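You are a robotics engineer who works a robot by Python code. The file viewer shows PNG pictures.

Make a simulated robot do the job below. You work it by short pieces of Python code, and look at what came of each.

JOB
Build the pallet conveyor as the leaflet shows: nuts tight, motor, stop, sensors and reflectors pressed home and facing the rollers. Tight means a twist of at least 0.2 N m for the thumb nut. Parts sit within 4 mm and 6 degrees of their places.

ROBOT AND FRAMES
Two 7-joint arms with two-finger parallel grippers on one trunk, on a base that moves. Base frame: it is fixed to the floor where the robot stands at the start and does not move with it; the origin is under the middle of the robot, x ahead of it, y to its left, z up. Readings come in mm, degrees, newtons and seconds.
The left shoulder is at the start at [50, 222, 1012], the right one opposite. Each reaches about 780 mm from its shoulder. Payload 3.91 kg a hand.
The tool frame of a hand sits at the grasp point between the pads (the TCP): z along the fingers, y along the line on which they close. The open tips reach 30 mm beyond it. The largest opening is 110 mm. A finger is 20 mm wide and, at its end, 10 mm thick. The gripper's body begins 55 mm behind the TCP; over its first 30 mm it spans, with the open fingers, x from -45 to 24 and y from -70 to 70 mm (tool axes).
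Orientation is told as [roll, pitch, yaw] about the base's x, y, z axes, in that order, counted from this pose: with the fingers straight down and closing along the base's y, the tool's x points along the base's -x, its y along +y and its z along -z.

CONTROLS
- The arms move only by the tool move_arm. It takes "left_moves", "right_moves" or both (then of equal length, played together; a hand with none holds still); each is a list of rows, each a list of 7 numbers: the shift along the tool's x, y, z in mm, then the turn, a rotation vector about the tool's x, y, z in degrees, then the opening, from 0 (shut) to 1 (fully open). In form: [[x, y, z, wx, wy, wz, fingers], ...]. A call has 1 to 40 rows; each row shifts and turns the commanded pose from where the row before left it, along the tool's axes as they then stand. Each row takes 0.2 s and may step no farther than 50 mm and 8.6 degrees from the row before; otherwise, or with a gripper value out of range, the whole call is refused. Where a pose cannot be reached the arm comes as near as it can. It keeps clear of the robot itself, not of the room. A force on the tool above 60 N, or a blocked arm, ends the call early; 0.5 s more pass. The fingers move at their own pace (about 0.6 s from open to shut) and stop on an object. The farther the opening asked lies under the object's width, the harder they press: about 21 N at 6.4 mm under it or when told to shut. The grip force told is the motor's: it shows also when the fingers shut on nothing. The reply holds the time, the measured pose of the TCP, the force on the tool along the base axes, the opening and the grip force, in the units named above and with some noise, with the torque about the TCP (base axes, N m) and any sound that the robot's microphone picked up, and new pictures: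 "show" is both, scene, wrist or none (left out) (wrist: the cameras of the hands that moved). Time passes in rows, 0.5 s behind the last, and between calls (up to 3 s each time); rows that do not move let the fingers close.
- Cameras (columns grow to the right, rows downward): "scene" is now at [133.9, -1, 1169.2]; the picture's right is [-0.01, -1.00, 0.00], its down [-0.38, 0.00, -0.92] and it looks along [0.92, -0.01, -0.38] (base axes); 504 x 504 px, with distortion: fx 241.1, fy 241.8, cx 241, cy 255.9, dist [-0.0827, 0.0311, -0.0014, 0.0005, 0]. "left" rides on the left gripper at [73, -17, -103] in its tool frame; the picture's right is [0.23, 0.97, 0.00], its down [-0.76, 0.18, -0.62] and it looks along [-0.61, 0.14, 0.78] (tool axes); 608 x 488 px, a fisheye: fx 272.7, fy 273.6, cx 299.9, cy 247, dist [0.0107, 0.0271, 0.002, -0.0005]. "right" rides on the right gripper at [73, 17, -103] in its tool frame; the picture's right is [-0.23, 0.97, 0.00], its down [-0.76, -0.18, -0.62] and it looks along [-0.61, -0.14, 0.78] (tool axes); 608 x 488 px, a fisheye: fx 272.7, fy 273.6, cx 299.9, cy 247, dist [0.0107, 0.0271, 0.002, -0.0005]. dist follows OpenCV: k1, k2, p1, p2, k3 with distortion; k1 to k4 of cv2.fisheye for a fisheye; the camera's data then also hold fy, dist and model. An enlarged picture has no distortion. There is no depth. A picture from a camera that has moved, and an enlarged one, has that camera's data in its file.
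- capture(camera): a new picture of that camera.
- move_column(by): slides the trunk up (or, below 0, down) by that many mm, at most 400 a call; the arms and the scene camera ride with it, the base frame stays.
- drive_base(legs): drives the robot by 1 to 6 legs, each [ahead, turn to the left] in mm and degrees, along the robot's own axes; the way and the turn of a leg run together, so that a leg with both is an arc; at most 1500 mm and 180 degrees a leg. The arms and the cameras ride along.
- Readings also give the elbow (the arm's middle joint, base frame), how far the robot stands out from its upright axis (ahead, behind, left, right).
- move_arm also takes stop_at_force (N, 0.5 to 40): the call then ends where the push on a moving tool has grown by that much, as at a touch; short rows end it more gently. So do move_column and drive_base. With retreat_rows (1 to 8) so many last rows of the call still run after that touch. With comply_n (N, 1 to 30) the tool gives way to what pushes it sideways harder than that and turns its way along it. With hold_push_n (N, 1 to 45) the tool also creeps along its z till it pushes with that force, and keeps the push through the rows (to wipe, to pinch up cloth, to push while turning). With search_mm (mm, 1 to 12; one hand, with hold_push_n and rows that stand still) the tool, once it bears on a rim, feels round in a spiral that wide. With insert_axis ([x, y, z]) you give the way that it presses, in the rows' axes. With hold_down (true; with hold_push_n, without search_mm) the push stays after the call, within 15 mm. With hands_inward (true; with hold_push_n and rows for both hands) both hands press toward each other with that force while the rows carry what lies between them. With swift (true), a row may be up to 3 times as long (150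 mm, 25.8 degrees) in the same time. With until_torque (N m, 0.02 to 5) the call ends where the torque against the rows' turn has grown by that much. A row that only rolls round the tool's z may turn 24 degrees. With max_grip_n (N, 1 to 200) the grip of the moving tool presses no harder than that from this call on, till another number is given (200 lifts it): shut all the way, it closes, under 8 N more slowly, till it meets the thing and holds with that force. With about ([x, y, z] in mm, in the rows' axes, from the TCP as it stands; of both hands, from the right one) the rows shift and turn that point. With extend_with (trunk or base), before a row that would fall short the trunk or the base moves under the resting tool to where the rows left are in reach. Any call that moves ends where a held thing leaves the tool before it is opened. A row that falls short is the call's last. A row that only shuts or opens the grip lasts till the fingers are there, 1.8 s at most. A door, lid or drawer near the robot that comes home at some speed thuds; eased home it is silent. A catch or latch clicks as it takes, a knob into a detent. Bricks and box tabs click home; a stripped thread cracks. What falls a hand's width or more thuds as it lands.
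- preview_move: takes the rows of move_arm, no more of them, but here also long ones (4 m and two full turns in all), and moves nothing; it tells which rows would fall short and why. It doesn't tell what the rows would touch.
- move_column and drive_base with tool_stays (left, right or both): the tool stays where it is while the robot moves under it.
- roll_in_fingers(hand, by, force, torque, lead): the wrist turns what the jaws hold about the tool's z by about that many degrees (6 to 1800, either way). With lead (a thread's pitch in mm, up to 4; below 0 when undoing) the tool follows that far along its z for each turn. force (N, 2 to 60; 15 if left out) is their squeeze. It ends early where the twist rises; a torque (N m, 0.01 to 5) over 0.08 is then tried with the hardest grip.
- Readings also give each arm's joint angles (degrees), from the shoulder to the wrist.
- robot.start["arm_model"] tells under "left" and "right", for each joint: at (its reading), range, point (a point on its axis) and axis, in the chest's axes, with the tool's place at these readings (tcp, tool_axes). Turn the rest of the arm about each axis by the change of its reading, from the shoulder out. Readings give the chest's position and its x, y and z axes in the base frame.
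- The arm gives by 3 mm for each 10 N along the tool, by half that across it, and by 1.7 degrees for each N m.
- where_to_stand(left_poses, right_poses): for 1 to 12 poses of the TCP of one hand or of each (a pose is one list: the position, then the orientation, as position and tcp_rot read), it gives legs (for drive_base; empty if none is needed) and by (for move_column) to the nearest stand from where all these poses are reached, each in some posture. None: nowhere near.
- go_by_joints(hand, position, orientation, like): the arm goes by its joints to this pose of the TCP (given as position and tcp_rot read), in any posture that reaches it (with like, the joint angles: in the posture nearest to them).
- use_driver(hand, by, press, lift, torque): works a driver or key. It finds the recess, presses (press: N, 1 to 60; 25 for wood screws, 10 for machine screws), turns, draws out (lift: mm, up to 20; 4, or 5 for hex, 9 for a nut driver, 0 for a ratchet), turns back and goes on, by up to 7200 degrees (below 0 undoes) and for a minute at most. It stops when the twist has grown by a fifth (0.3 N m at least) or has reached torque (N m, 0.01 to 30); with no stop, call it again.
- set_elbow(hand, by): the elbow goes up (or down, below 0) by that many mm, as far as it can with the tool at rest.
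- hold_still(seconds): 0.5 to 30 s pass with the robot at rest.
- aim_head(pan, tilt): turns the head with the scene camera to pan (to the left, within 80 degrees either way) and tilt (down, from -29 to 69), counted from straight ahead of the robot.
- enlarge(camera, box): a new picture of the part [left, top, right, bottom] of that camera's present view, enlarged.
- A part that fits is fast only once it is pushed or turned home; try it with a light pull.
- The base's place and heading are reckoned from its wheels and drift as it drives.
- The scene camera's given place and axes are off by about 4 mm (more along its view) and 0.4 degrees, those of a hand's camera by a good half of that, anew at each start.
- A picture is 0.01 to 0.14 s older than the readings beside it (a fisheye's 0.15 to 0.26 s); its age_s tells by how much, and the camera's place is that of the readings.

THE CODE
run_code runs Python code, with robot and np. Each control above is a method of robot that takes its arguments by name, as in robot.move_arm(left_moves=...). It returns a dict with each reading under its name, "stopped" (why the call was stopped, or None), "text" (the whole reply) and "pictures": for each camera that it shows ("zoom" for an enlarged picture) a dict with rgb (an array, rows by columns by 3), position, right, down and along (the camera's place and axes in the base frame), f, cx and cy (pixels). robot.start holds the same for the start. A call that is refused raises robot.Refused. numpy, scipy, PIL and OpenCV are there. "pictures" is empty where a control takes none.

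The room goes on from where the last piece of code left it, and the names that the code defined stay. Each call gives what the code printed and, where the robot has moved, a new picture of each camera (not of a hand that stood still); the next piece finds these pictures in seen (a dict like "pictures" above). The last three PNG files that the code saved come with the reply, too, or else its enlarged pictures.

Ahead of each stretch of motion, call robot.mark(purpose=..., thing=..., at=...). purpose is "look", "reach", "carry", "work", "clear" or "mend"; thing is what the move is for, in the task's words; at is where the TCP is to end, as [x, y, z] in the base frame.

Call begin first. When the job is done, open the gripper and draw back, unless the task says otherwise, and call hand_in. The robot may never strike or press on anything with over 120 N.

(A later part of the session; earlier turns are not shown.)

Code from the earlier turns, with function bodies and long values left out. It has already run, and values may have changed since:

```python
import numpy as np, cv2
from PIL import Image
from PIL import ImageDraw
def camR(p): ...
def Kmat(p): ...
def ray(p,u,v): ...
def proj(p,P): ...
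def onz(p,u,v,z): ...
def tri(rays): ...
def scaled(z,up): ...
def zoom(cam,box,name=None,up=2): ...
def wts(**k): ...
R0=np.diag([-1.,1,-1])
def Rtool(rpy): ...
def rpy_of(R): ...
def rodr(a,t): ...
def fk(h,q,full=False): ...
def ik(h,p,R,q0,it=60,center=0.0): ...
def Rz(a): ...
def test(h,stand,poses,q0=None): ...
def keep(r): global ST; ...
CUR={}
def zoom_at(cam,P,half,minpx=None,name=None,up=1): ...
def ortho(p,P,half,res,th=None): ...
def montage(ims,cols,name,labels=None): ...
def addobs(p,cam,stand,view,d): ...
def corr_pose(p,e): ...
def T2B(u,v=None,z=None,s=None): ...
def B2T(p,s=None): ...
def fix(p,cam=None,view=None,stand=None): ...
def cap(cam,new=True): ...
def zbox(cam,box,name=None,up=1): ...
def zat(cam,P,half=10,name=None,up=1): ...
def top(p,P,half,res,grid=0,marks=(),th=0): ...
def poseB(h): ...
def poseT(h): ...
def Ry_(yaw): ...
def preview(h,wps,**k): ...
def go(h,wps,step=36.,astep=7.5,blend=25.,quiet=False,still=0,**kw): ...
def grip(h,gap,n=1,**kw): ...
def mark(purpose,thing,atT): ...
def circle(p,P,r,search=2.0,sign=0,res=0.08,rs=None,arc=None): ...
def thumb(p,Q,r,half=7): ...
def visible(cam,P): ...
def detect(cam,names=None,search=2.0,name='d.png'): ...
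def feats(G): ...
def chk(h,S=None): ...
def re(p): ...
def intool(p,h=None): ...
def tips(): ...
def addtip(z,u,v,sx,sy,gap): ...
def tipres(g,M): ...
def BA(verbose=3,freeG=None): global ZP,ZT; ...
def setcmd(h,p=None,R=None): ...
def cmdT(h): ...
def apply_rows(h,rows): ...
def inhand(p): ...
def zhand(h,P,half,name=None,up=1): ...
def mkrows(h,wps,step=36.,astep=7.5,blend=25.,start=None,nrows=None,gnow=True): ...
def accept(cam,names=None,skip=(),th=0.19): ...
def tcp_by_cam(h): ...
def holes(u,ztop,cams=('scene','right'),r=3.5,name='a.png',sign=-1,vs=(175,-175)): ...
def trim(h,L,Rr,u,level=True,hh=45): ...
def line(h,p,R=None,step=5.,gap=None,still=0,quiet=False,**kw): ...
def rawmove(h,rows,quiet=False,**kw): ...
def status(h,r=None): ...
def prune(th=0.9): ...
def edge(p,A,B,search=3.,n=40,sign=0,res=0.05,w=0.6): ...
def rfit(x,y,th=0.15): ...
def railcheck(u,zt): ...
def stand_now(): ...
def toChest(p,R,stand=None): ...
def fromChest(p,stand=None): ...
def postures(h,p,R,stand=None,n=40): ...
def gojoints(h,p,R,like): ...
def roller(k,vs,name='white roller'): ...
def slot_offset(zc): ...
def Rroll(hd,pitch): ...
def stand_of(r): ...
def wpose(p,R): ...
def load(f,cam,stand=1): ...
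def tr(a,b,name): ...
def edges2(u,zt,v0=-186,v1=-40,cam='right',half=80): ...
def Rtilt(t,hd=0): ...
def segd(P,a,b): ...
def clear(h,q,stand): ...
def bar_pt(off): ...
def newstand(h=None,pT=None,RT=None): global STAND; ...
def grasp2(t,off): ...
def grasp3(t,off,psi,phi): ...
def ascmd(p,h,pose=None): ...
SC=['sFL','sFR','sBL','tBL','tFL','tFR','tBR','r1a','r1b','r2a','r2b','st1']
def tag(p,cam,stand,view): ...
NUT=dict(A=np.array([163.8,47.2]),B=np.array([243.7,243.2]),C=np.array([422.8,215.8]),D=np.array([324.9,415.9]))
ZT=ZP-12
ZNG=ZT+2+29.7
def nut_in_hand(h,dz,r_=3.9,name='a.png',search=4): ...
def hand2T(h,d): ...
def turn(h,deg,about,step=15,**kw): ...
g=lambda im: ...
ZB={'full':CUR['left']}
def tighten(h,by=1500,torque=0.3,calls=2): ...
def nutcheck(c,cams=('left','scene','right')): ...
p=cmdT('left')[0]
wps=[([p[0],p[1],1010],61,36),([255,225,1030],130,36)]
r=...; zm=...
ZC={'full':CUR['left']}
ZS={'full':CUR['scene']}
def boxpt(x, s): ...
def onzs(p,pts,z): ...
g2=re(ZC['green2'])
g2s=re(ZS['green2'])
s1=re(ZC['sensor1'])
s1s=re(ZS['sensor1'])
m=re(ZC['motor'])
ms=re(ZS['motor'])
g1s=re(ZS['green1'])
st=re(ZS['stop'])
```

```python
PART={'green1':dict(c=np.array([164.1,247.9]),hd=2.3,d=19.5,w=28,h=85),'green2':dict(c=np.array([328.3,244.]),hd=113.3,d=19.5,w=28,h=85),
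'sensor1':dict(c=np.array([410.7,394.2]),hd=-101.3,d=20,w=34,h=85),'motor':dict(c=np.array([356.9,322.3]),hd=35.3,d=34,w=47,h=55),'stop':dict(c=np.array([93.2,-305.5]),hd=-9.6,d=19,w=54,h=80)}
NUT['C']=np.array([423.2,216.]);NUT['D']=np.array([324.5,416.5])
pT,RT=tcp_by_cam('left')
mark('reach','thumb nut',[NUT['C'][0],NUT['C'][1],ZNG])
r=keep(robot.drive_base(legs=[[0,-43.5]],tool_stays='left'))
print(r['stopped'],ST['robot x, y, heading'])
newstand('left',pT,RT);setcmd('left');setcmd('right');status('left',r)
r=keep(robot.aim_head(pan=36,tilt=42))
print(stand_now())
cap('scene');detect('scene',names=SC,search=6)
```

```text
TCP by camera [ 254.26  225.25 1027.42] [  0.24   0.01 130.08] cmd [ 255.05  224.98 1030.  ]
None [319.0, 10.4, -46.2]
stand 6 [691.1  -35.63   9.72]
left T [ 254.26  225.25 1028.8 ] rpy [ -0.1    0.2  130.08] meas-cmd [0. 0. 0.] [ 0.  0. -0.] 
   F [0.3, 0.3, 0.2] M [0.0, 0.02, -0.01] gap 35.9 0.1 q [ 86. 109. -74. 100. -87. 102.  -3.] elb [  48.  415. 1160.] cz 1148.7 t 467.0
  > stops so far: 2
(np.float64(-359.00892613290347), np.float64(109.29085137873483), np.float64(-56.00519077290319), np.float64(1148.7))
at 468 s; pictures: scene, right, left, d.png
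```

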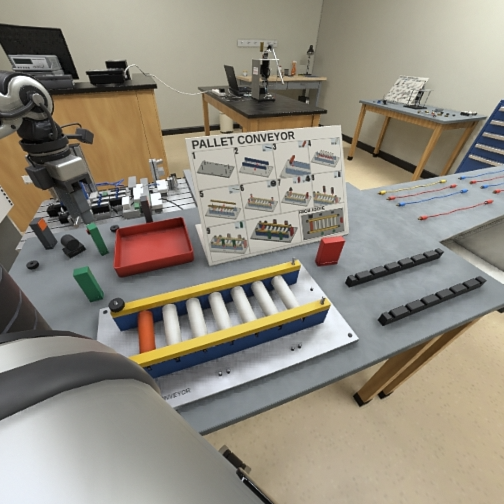

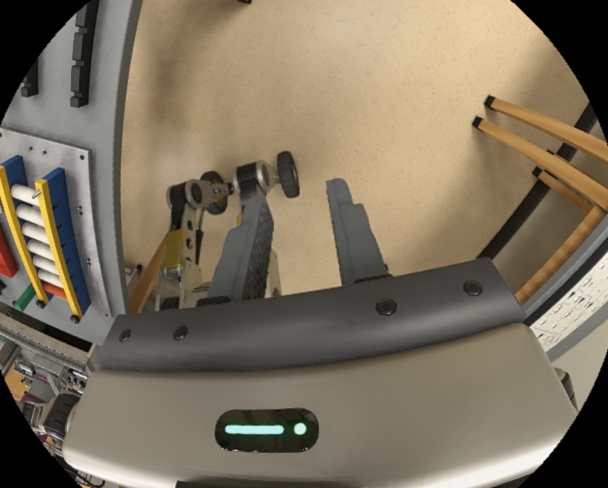

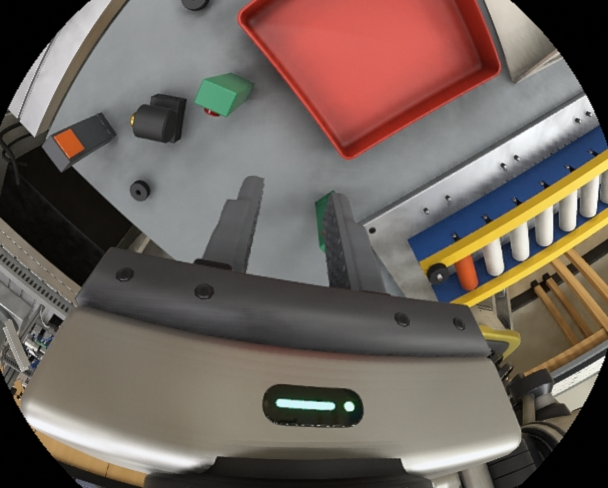

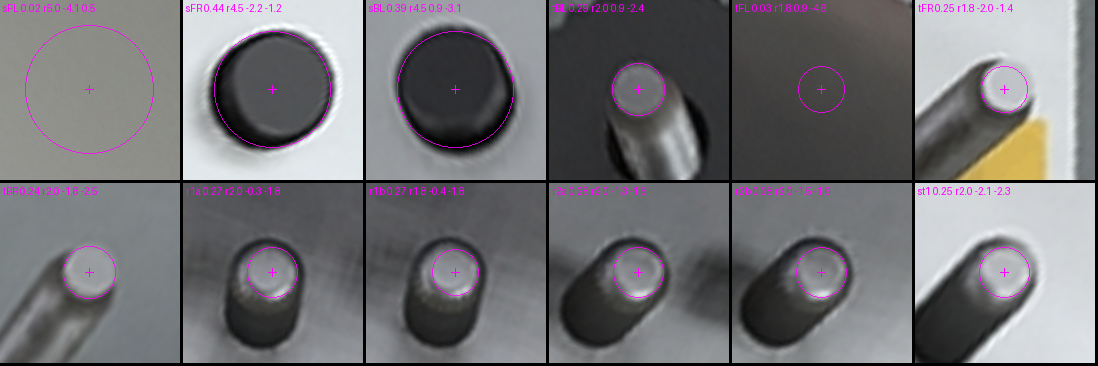

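```python
accept('scene',names=SC);BA(1)
cap('left');detect('left',names=('sBL','s1a','s1b','m1','m2','s2a','s2b'),search=2.5)
zs2=zat('scene',[421,112,895],55);zm2=zat('scene',[520,230,900],160)
montage([(255*(v['rgb']/255.)**0.7).astype(np.uint8) for v in (zs2,ZS['sensor2'])],2,'a.png')
montage([cv2.resize(v['rgb'],None,fx=1.8,fy=1.8,interpolation=cv2.INTER_CUBIC) for v in (zm2,zm)],2,'b.png')
```

```text
{'H': 76.98, 'hp': 7.73, 'tw': 9.75, 'pb': 1.01, 'tz': 29.73} ZP 861.25 0.52 stand 6 [691.08 -38.1    9.32] [0.78 0.98 0.09]
s92 [ 0.   -0.15 -0.05  0.    0.01 -0.01] [0.11 0.09 0.3  0.33 0.1  0.16 0.17 0.07 0.09 0.03]
at 468 s; pictures: d.png, a.png
```

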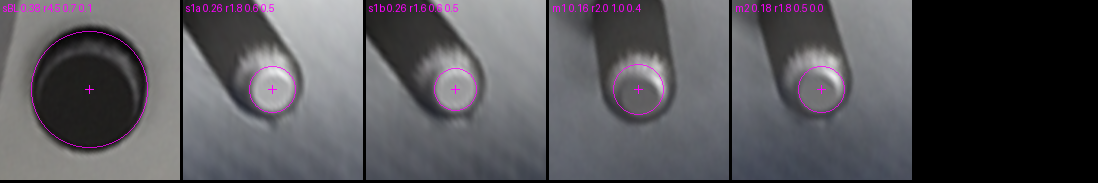

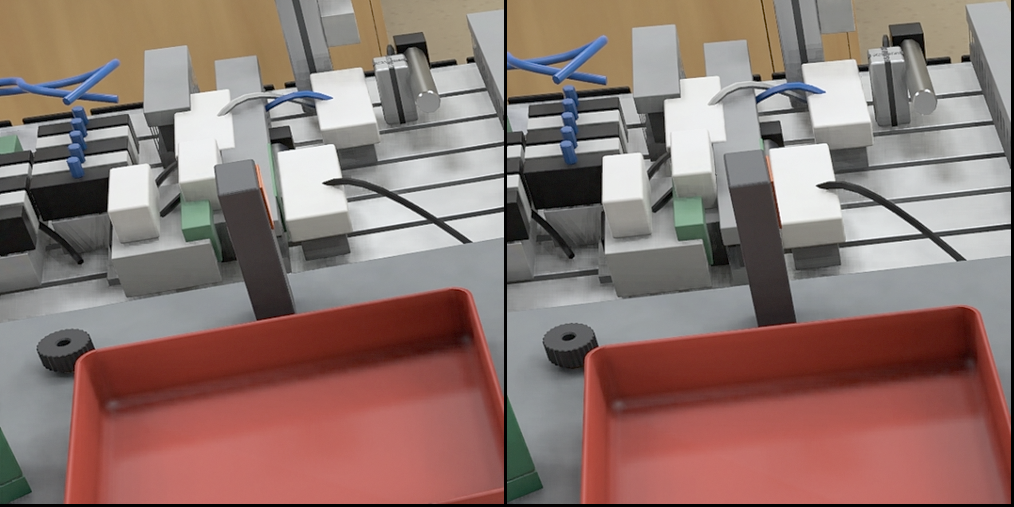

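```python
accept('left',names=('sBL','s1a','s1b'));BA(1);setcmd('left')
s2s=re(ZS['sensor2']);print(onzs(s2s,[(220,187),(263,185),(218,154),(257,152)],934.3))
C=NUT['C']
wps=[([C[0],C[1],1000],180,36),([C[0],C[1],ZNG+32],180,36)]
r=preview('left',wps+[([C[0],C[1],ZNG],180,36)])
if 'every row' in r['text']:
    r=go('left',wps,still=3)
    Q=nut_in_hand('left',-17.7-32)
```

```text
{'H': 76.98, 'hp': 7.73, 'tw': 9.75, 'pb': 1.01, 'tz': 29.73} ZP 861.23 0.5 stand 6 [691.15 -38.     9.31] [0.62 0.73 0.08]
l93 [ 0.11  0.24 -0.26 -0.01  0.01 -0.  ] [0.04 0.02 0.03]
[[416.2  122.14 934.3 ]
 [413.89 102.1  934.3 ]
 [449.14 121.46 934.3 ]
 [447.23 102.72 934.3 ]]
12 rows: every row is in reach
left T [422.82 216.36 913.  ] rpy [  0.2   -0.2  179.79] meas-cmd [-0.38  0.36 -0.08] [-0.2   0.2  -0.21] 
   F [0.2, -0.3, 0.2] M [0.01, 0.01, -0.05] gap 35.9 0.1 q [ 72.  73. -71.  32. -94.  87.  14.] elb [ 138.  267. 1124.] cz 1148.7 t 471.5
  > stops so far: 2
nut in hand [  0.13  -0.83 -49.7 ] 0.3 4.05
at 472 s; pictures: scene, left, a.png
```

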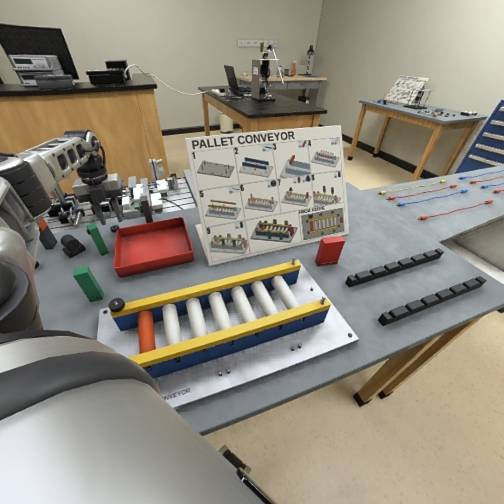

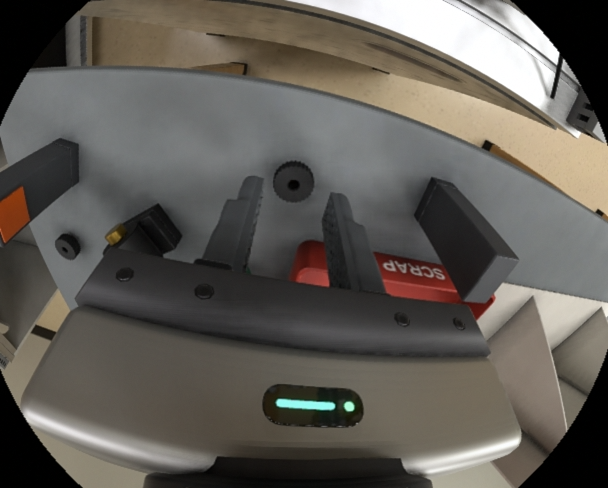

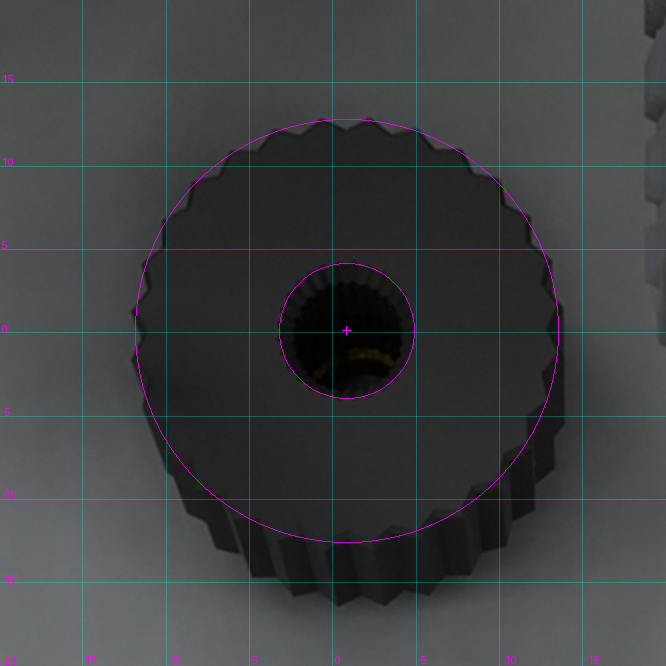

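```python
ZD={'full':CUR['left']}
for k,P,hf in (('sensor2',[431,112,900],50),('motor',[357,322,885],45),('sensor1',[410,395,895],50)):
    ZD[k]=zat('left',P,hf)
montage([(255*(v['rgb']/255.)**0.6).astype(np.uint8) for k,v in ZD.items() if k!='full'],3,'b.png')
p=cmdT('left')[0]+hand2T('left',[Q[0],Q[1],0]);p[2]=ZNG
r=line('left',p,step=11,still=1,stop_at_force=8)
if not r['stopped']:
    r=grip('left',0,n=2)
    Q=nut_in_hand('left',-17.7)
```

```text
left T [424.35 216.42 880.5 ] rpy [  0.3   -0.2  179.79] meas-cmd [ 1.28 -0.41 -0.58] [-0.3   0.2  -0.21] 
   F [-0.6, 0.6, -0.3] M [0.01, -0.06, 0.02] gap 35.9 0.0 q [ 67.  71. -71.  29. -91.  82.  12.] elb [ 142.  257. 1112.] cz 1148.7 t 473.2
  > stops so far: 2
left T [424.35 216.42 880.6 ] rpy [  0.2   -0.2  179.79] meas-cmd [ 1.28 -0.41 -0.48] [-0.2   0.2  -0.21] 
   F [0.0, -1.2, 0.8] M [-0.01, 0.0, -0.03] gap 24.9 20.9 q [ 67.  71. -71.  29. -91.  82.  12.] elb [ 142.  257. 1112.] cz 1148.7 t 473.9
  > stops so far: 2
nut in hand [  0.22  -0.03 -17.7 ] 0.27 4.05
at 474 s; pictures: scene, left, b.png, a.png
```

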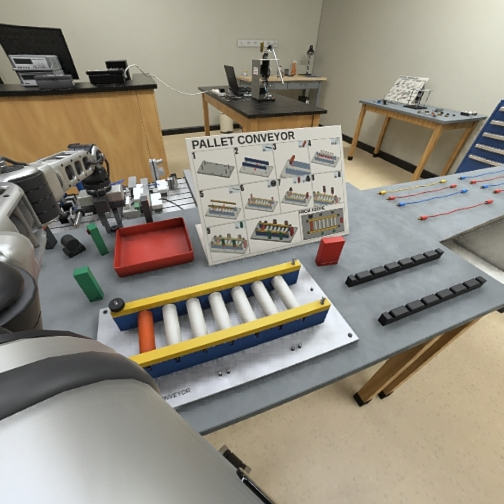

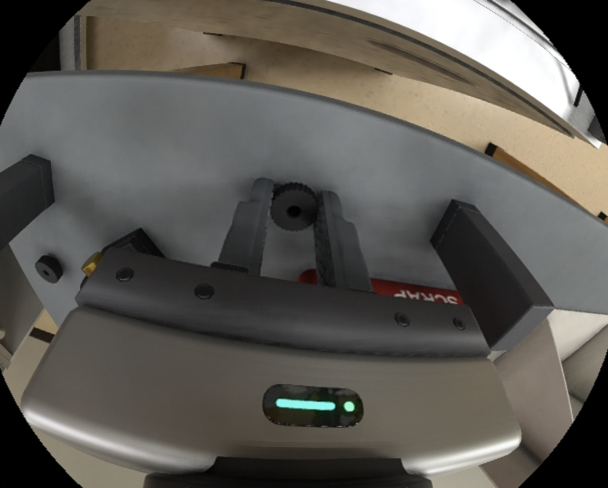

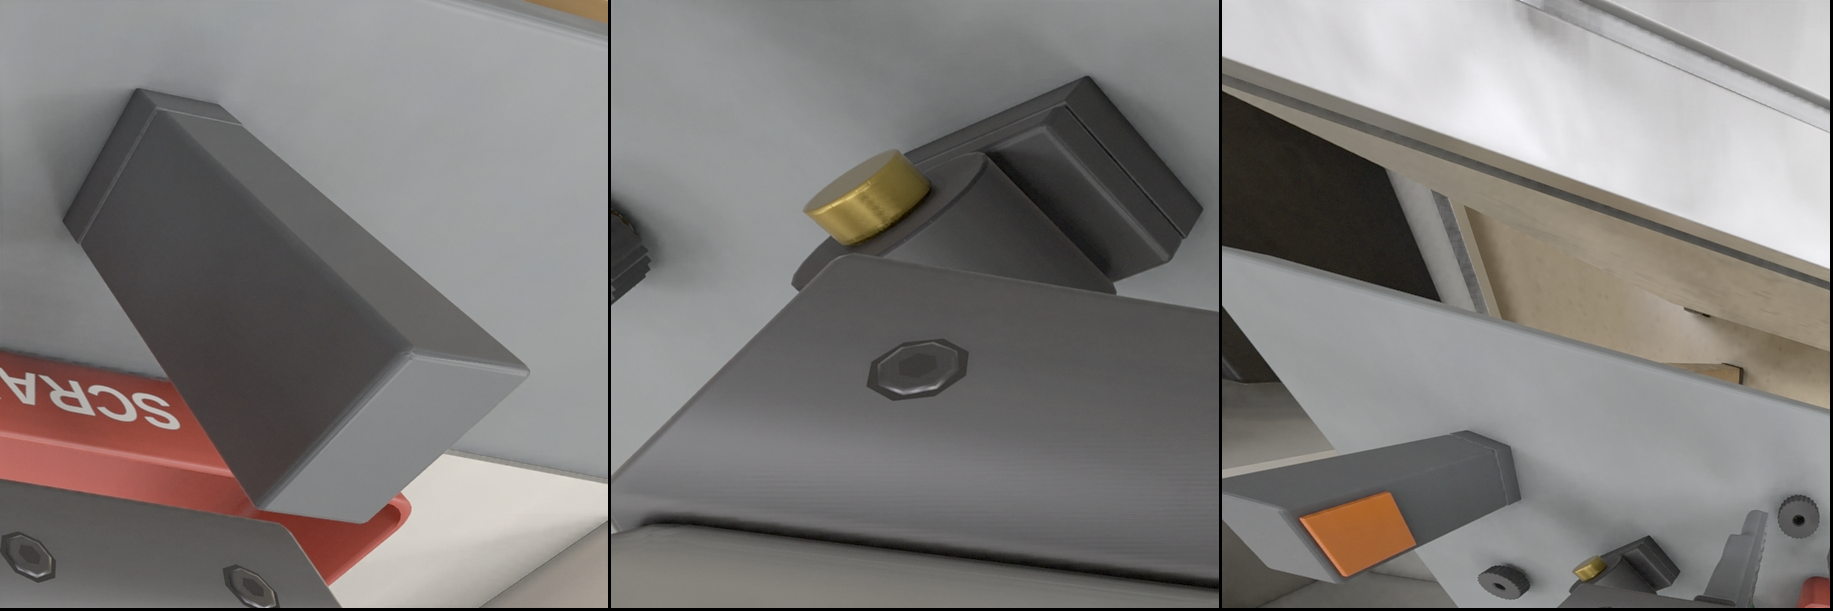

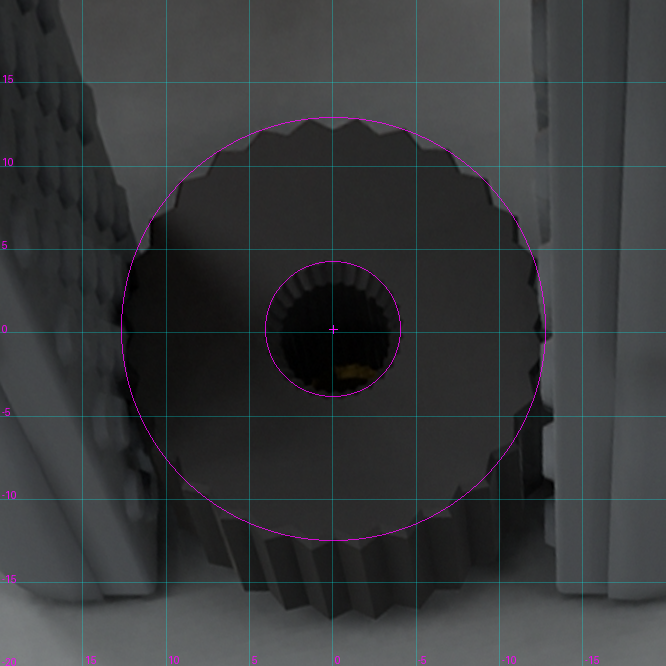

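```python
p=cmdT('left')[0]
wps=[([p[0],p[1],1005],180,None),([140,90,1012],205,None),([55,-175,1010],228,None),([55,-175,982],228,None)]
r=preview('left',wps,blend=50)
mark('carry','thumb nut',[55,-175,957])
if 'every row' in r['text']:
    r=go('left',wps,blend=50,still=3)
    Q=nut_in_hand('left',-17.7)
    detect('left',search=3)
```

```text
23 rows: every row is in reach
left T [  54.43 -174.6   983.  ] rpy [   0.2    -0.2  -132.31] meas-cmd [-0.57  0.4   1.  ] [-0.28 -0.01 -0.31] 
   F [0.5, -0.1, 0.3] M [0.03, 0.03, 0.01] gap 24.9 21.3 q [ 85.  41. -78.  97. -93.  99. 158.] elb [ 135.   99. 1127.] cz 1146.4 t 479.2
  > stops so far: 2
nut in hand [  0.13  -0.06 -17.7 ] 0.41 4.05
at 479 s; pictures: scene, left, a.png, d.png
```

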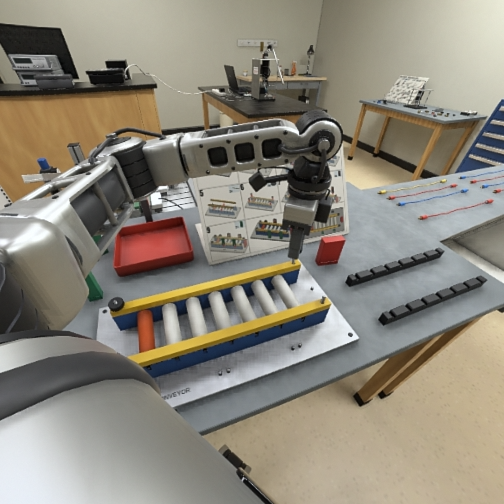

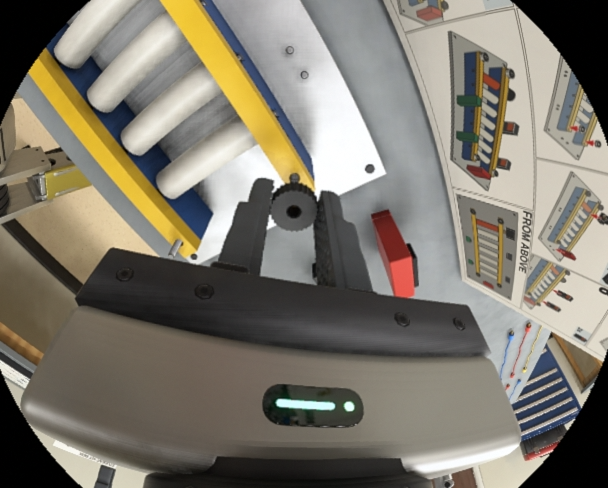

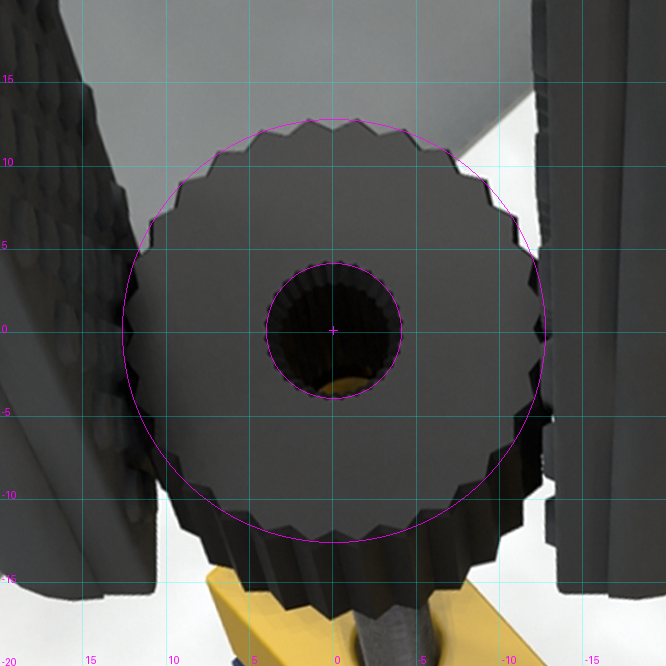

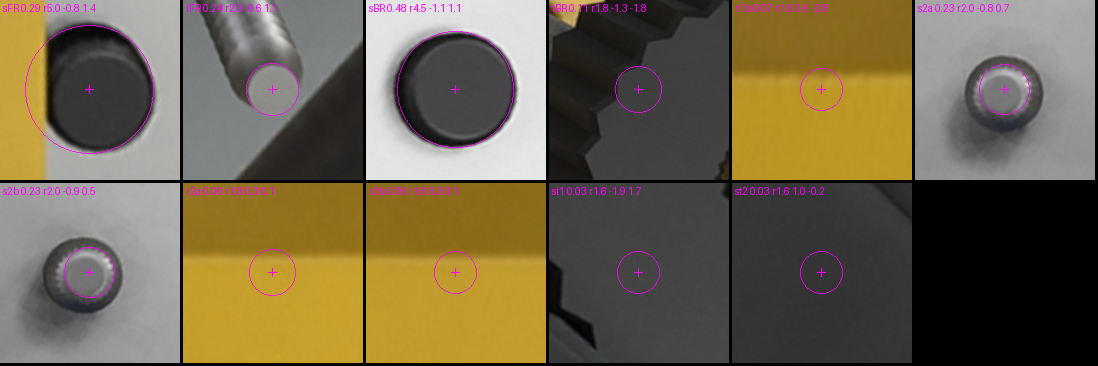

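```python
accept('left',names=('tFR','sBR','s2a','s2b'));BA(1)
def studview(c):
    pc,Rc=tcp_by_cam('left')
    nutc=pc+Rc@R0@np.array([Q[0],Q[1],-31.7]);print('nut bottom centre',nutc)
    z=zat('left',[c[0],c[1],925],12)
    I=Image.fromarray(z['rgb']);d=ImageDraw.Draw(I)
    for zz in (920.4,926,932,938.3):
        a=np.linspace(0,2*np.pi,40);uv=proj(z,np.c_[c[0]+3*np.cos(a),c[1]+3*np.sin(a),np.full(40,zz)]);d.line([tuple(x) for x in uv],fill='cyan')
    return nutc,np.array(I)
nutc,im=studview([55,-175])
ZE={'stop':zat('left',[93,-305,890],55)}
montage([im,ZE['stop']['rgb']],2,'a.png')
```

```text
{'H': 76.99, 'hp': 7.73, 'tw': 9.75, 'pb': 1.01, 'tz': 29.72} ZP 861.21 0.5 stand 6 [690.9  -37.81   9.27] [0.54 0.59 0.07]
l96 [ 0.62  0.39 -0.23 -0.    0.05 -0.02] [0.11 0.19 0.06 0.18]
TCP by camera [  54.86 -174.97  981.45] [   0.31   -0.26 -132.21] cmd [  55.33 -175.19  982.  ]
nut bottom centre [  54.76 -175.24  949.75]
at 479 s; pictures: a.png
```

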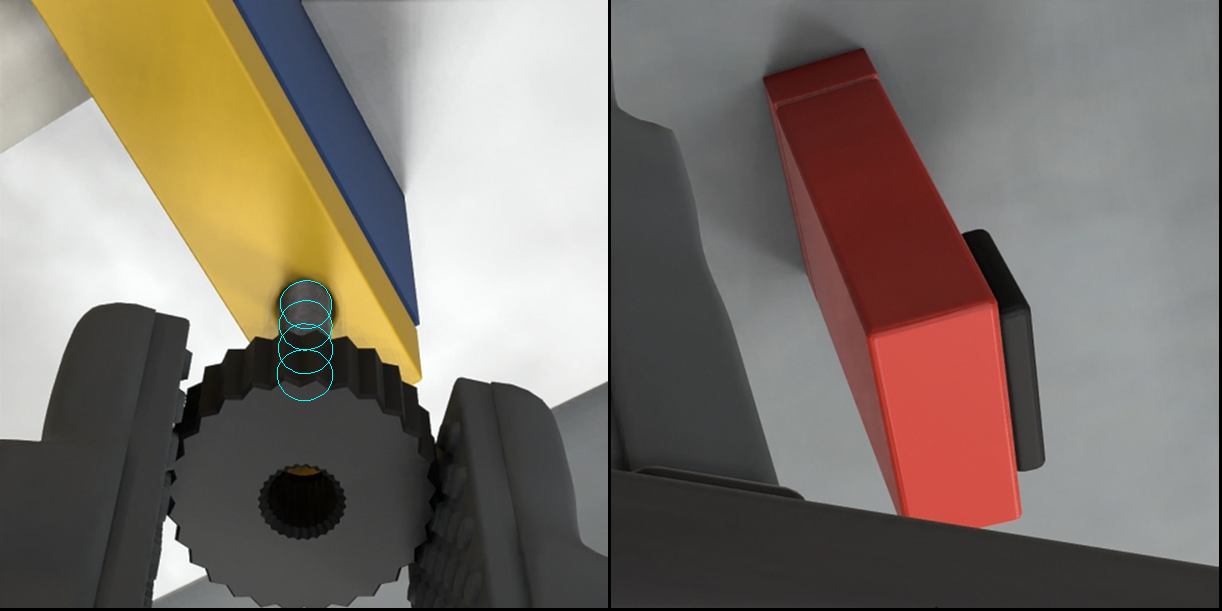

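```python
def nut_on(c):
    p=cmdT('left')[0]+np.array([c[0]-nutc[0],c[1]-nutc[1],0])
    r=line('left',[p[0],p[1],974],step=8,quiet=True)
    r=line('left',[p[0],p[1],954],step=3,stop_at_force=3)
    if poseT('left')[0][2]<959:
        ab=R0@np.array([Q[0],Q[1],0])
        pr=robot.preview_move(left_moves=[[0,0,0,0,0,15,0]]*21);print(pr['text'])
        if 'every row' in pr['text']:
            mark('work','thumb nut',[c[0],c[1],952])
            r=turn('left',315,ab,hold_push_n=4,until_torque=0.15)
            nut_in_hand('left',-17.7)
    return r
r=nut_on([55,-175])
```

```text
left T [  54.93 -175.02  955.6 ] rpy [   0.1    -0.3  -132.27] meas-cmd [-0.64 -0.08 -0.  ] [-0.29  0.13 -0.31] 
   F [-0.5, 0.1, 0.5] M [0.0, 0.05, -0.03] gap 24.8 21.3 q [ 82.  41. -79.  97. -95.  96. 158.] elb [ 135.  100. 1117.] cz 1146.4 t 482.1
  > stops so far: 2
  > stopped in row 7 (left hand): the force on the tool changed by as much as was asked; the commanded pose now lies on the row's line, as far along as the tool got
every row is in reach
left T [  53.81 -175.04  954.8 ] rpy [ -0.1   -0.2  -87.47] meas-cmd [-1.68 -0.17  0.  ] [-0.2   0.09 -0.51] 
   F [0.5, -1.6, 2.9] M [-0.15, 0.01, 0.04] gap 24.8 21.2 q [  84.   42.  -82.   97.  -94.   94. -157.] elb [ 136.  102. 1123.] cz 1146.3 t 486.8
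  > stops so far: 2
nut in hand [  0.22  -0.06 -17.7 ] 0.4 4.05
at 487 s; pictures: scene, left, a.png
```

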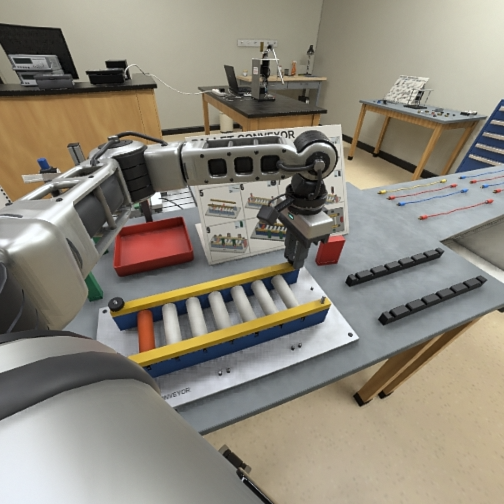

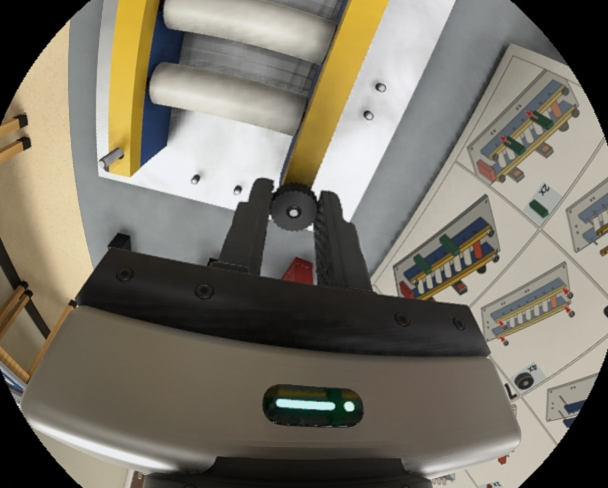

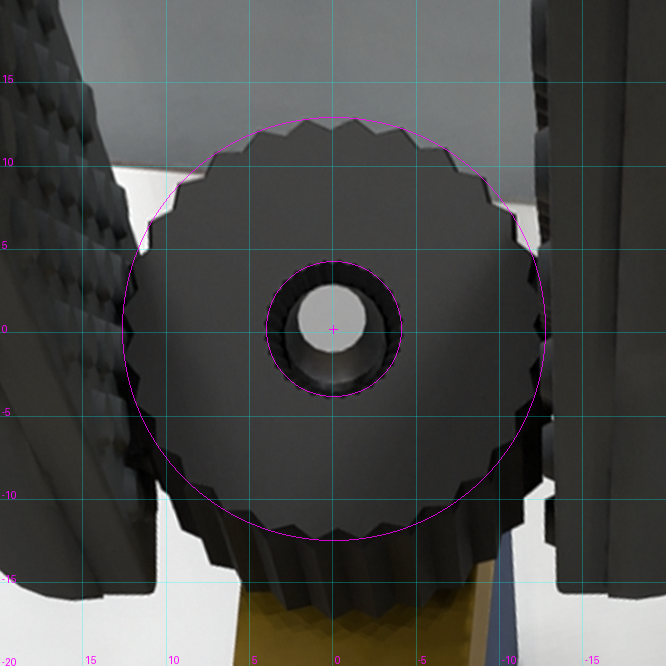

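```python
r=tighten('left')
nutcheck([55,-175],cams=('left','scene'))
```

```text
['fingers rolled: 1070.0', 'strokes: 7']
left T [  53.83 -174.94  952.  ] rpy [  0.4    0.2  -77.47] meas-cmd [-0. -0.  0.] [-0.  0.  0.] 
   F [-0.1, -0.4, 0.1] M [-0.02, 0.03, -0.02] gap 38.8 0.1 q [  79.   40.  -76.   97.  -98.   98. -147.] elb [ 133.  100. 1102.] cz 1146.4 t 548.5
['fingers rolled: 184.0', 'strokes: 4', 'stopped: it turns too hard, or the strokes slip, at about 0.29 N m']
left T [  53.99 -175.17  952.1 ] rpy [-0.3  -0.1  87.13] meas-cmd [0. 0. 0.] [-0.  0.  0.] 
   F [0.0, 0.1, 0.2] M [0.02, 0.01, 0.02] gap 39.6 0.0 q [  73.   39.  -68.   97. -102.  103.   16.] elb [ 126.   97. 1084.] cz 1146.4 t 578.8
at 579 s; pictures: scene, left, a.png
```

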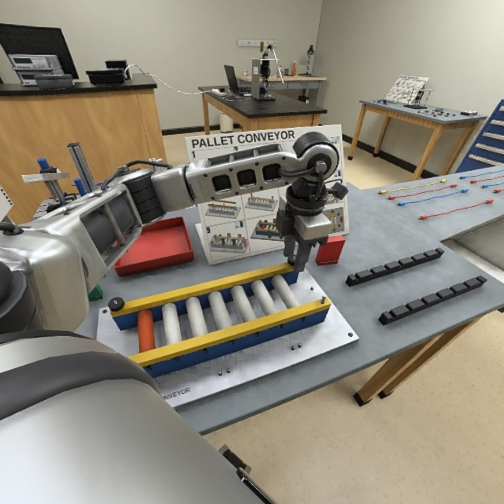

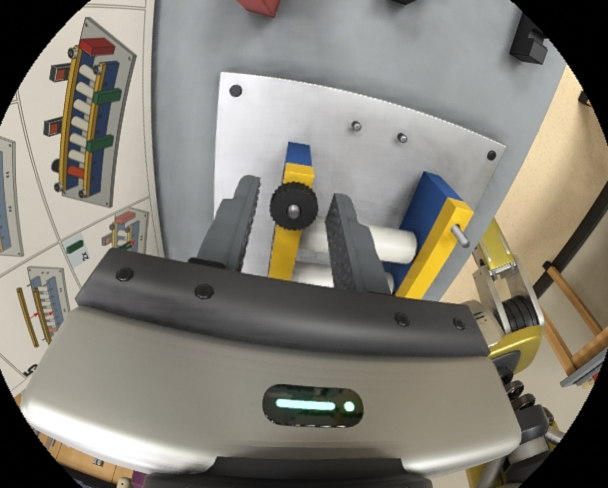

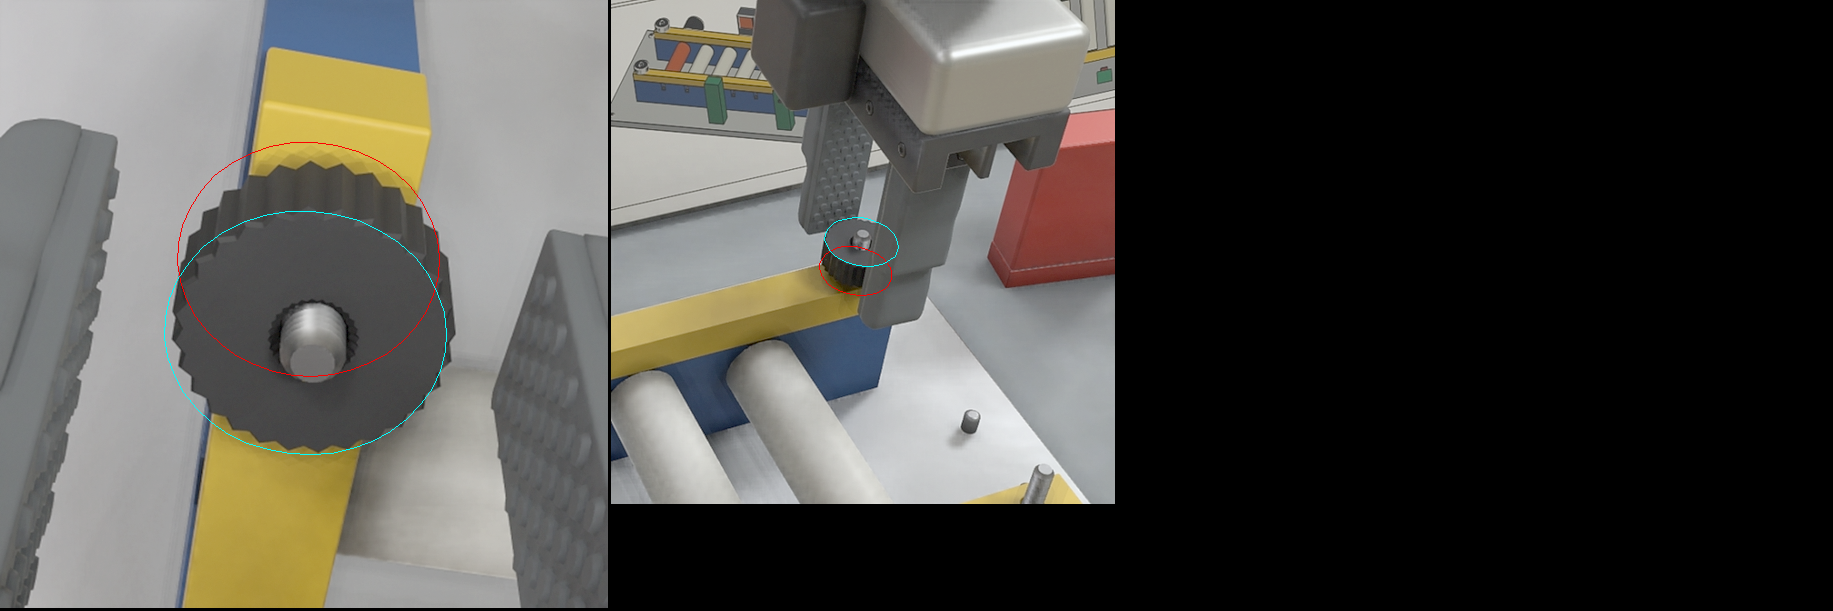

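```python
D=NUT['D'];p=cmdT('left')[0]
wps=[([p[0],p[1],1010],87,36),([150,90,1015],125,36),([D[0],D[1],1005],180,36),([D[0],D[1],ZNG+32],180,36)]
r=preview('left',wps+[([D[0],D[1],ZNG],180,36)],blend=40)
mark('reach','thumb nut',[D[0],D[1],ZNG])
if 'every row' in r['text']:
    r=go('left',wps,blend=40,still=3)
    Q=nut_in_hand('left',-17.7-32)
```

```text
26 rows: every row is in reach
left T [321.87 415.8  913.  ] rpy [  -0.1    -0.1  -179.87] meas-cmd [-2.63 -0.7  -0.08] [0.1  0.1  0.13] 
   F [-1.1, -0.3, 0.0] M [-0.01, 0.03, 0.0] gap 35.7 0.1 q [ 74. 111. -94.  62. -77.  77.   6.] elb [  40.  422. 1165.] cz 1143.0 t 584.4
  > stops so far: 2
nut in hand [ -1.89  -1.5  -49.7 ] 0.26 4.05
at 584 s; pictures: scene, left, a.png
```

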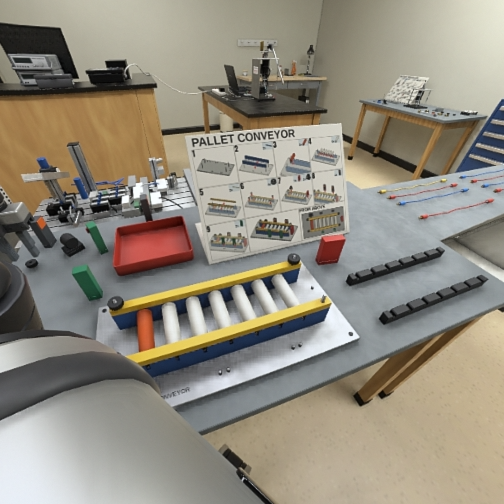

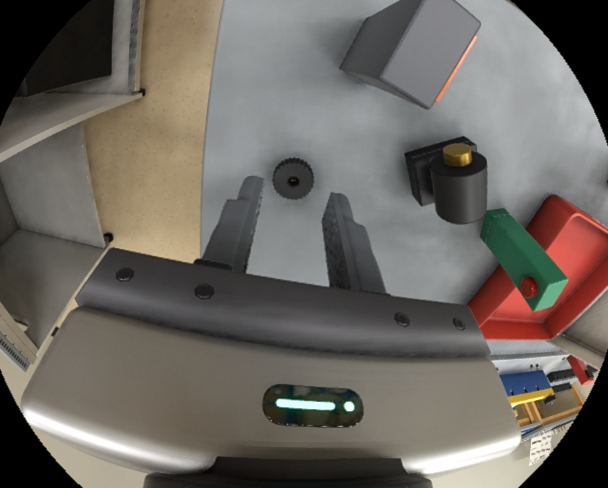

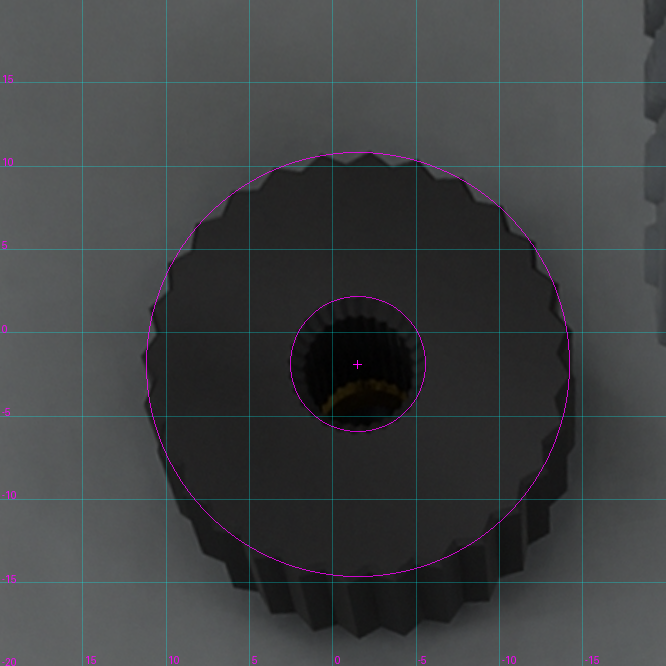

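```python
ZF={'full':CUR['left'],'Qn':Q.copy(),'cmd':cmdT('left')}
for k,P,hf in (('motor',[357,322,880],40),('sensor1',[410,395,915],30),('green2',[328,244,900],45)):
    ZF[k]=zat('left',P,hf)
montage([(255*(ZF[k]['rgb']/255.)**0.6).astype(np.uint8) for k in ('motor','sensor1','green2')],3,'b.png')
p=cmdT('left')[0]+hand2T('left',[Q[0],Q[1],0]);p[2]=ZNG
r=line('left',p,step=11,still=1,stop_at_force=8)
if not r['stopped']:
    r=grip('left',0,n=2)
    Q=nut_in_hand('left',-17.7)
```

```text
left T [324.03 419.7  882.5 ] rpy [  -0.1    -0.1  -179.87] meas-cmd [-2.36  1.7   1.42] [0.1  0.1  0.13] 
   F [0.0, 0.2, -0.4] M [-0.04, 0.0, 0.0] gap 35.7 0.2 q [  75.  108. -101.   60.  -73.   71.    4.] elb [  51.  415. 1158.] cz 1143.0 t 586.0
  > stops so far: 2
left T [323.92 419.62 882.5 ] rpy [   0.     -0.1  -179.87] meas-cmd [-2.47  1.62  1.42] [-0.    0.1   0.13] 
   F [-0.4, 0.0, -0.5] M [0.01, 0.0, 0.0] gap 25.0 21.5 q [  75.  108. -101.   60.  -73.   71.    4.] elb [  51.  415. 1158.] cz 1143.0 t 586.9
  > stops so far: 2
nut in hand [ -0.07  -0.03 -17.7 ] 0.22 4.05
at 587 s; pictures: scene, left, b.png, a.png
```

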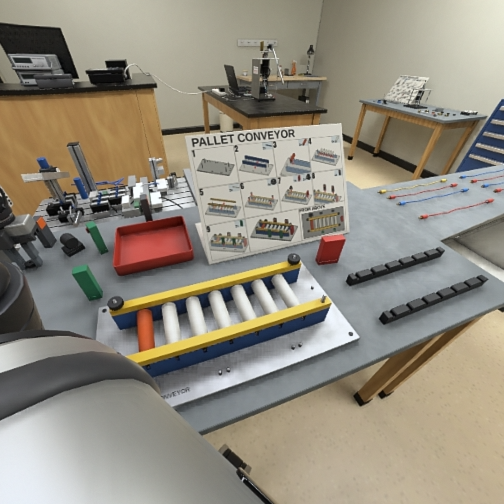

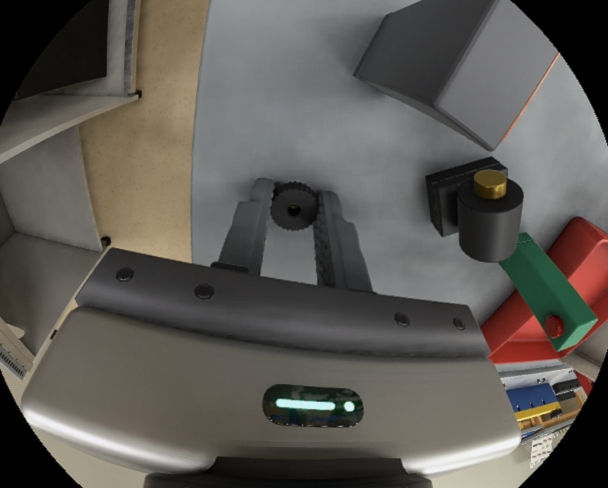

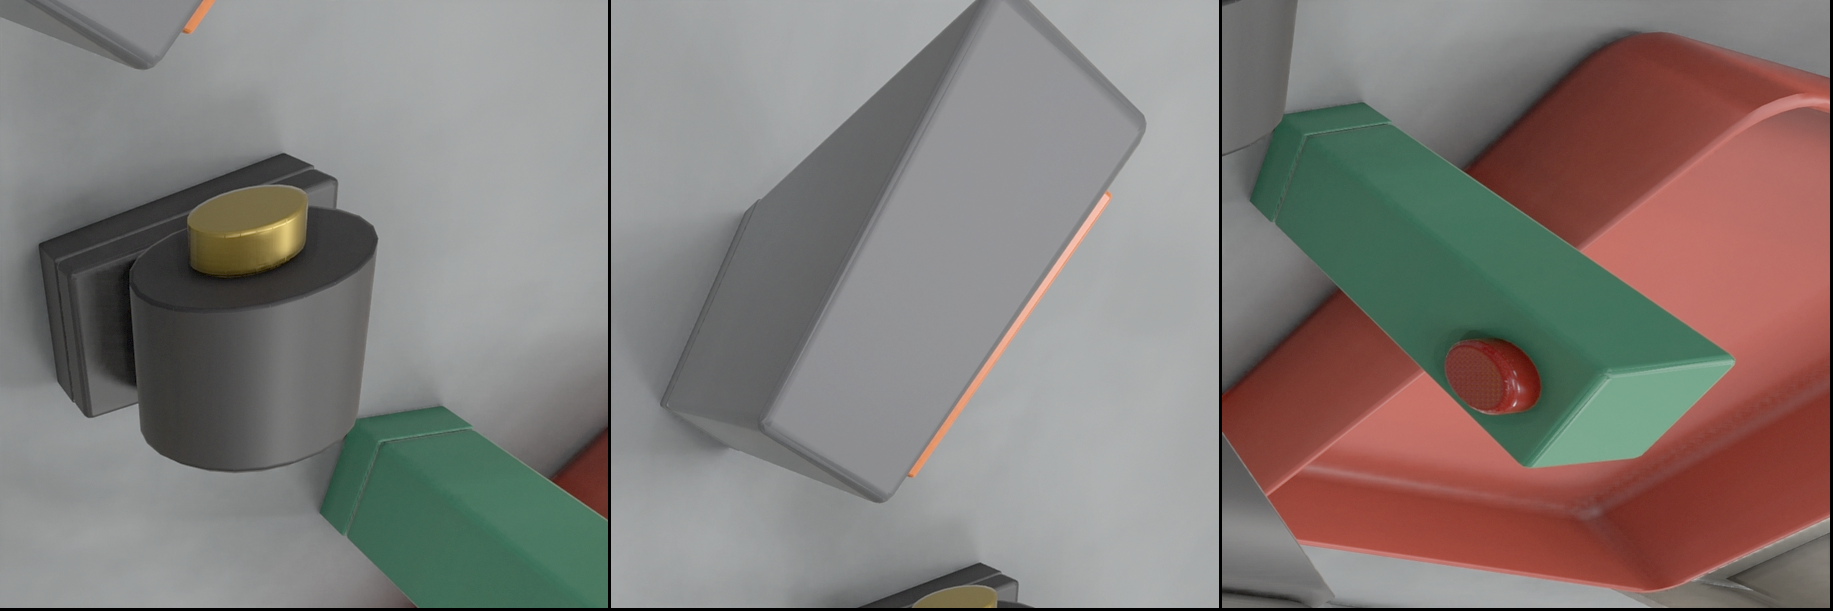

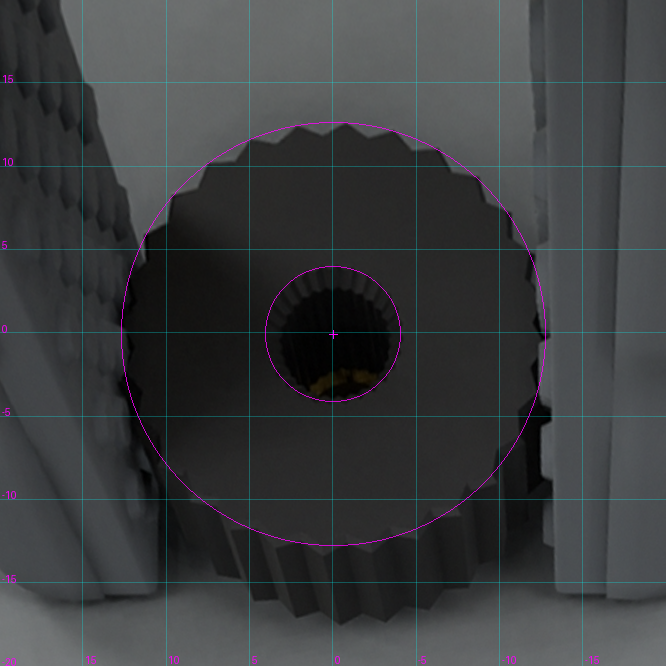

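```python
p=cmdT('left')[0]
wps=[([p[0],p[1],1005],180,None),([145,110,1012],195,None),([-55,-175,1010],209,None),([-55,-175,982],209,None)]
r=preview('left',wps,blend=40)
mark('carry','thumb nut',[-55,-175,957])
if 'every row' in r['text']:
    r=go('left',wps,blend=40,still=3)
    Q=nut_in_hand('left',-17.7)
    detect('left',search=3)
```

```text
26 rows: every row is in reach
left T [ -54.69 -174.36  981.6 ] rpy [   0.      0.   -150.87] meas-cmd [ 0.31  0.64 -0.4 ] [-0.    0.    0.13] 
   F [0.0, 0.0, -0.6] M [-0.02, -0.01, 0.02] gap 25.0 20.9 q [ 87.  32. -82. 107. -91.  97. 160.] elb [ 117.   53. 1136.] cz 1147.7 t 592.7
  > stops so far: 2
nut in hand [ -0.13  -0.06 -17.7 ] 0.39 4.05
at 593 s; pictures: scene, left, a.png, d.png
```

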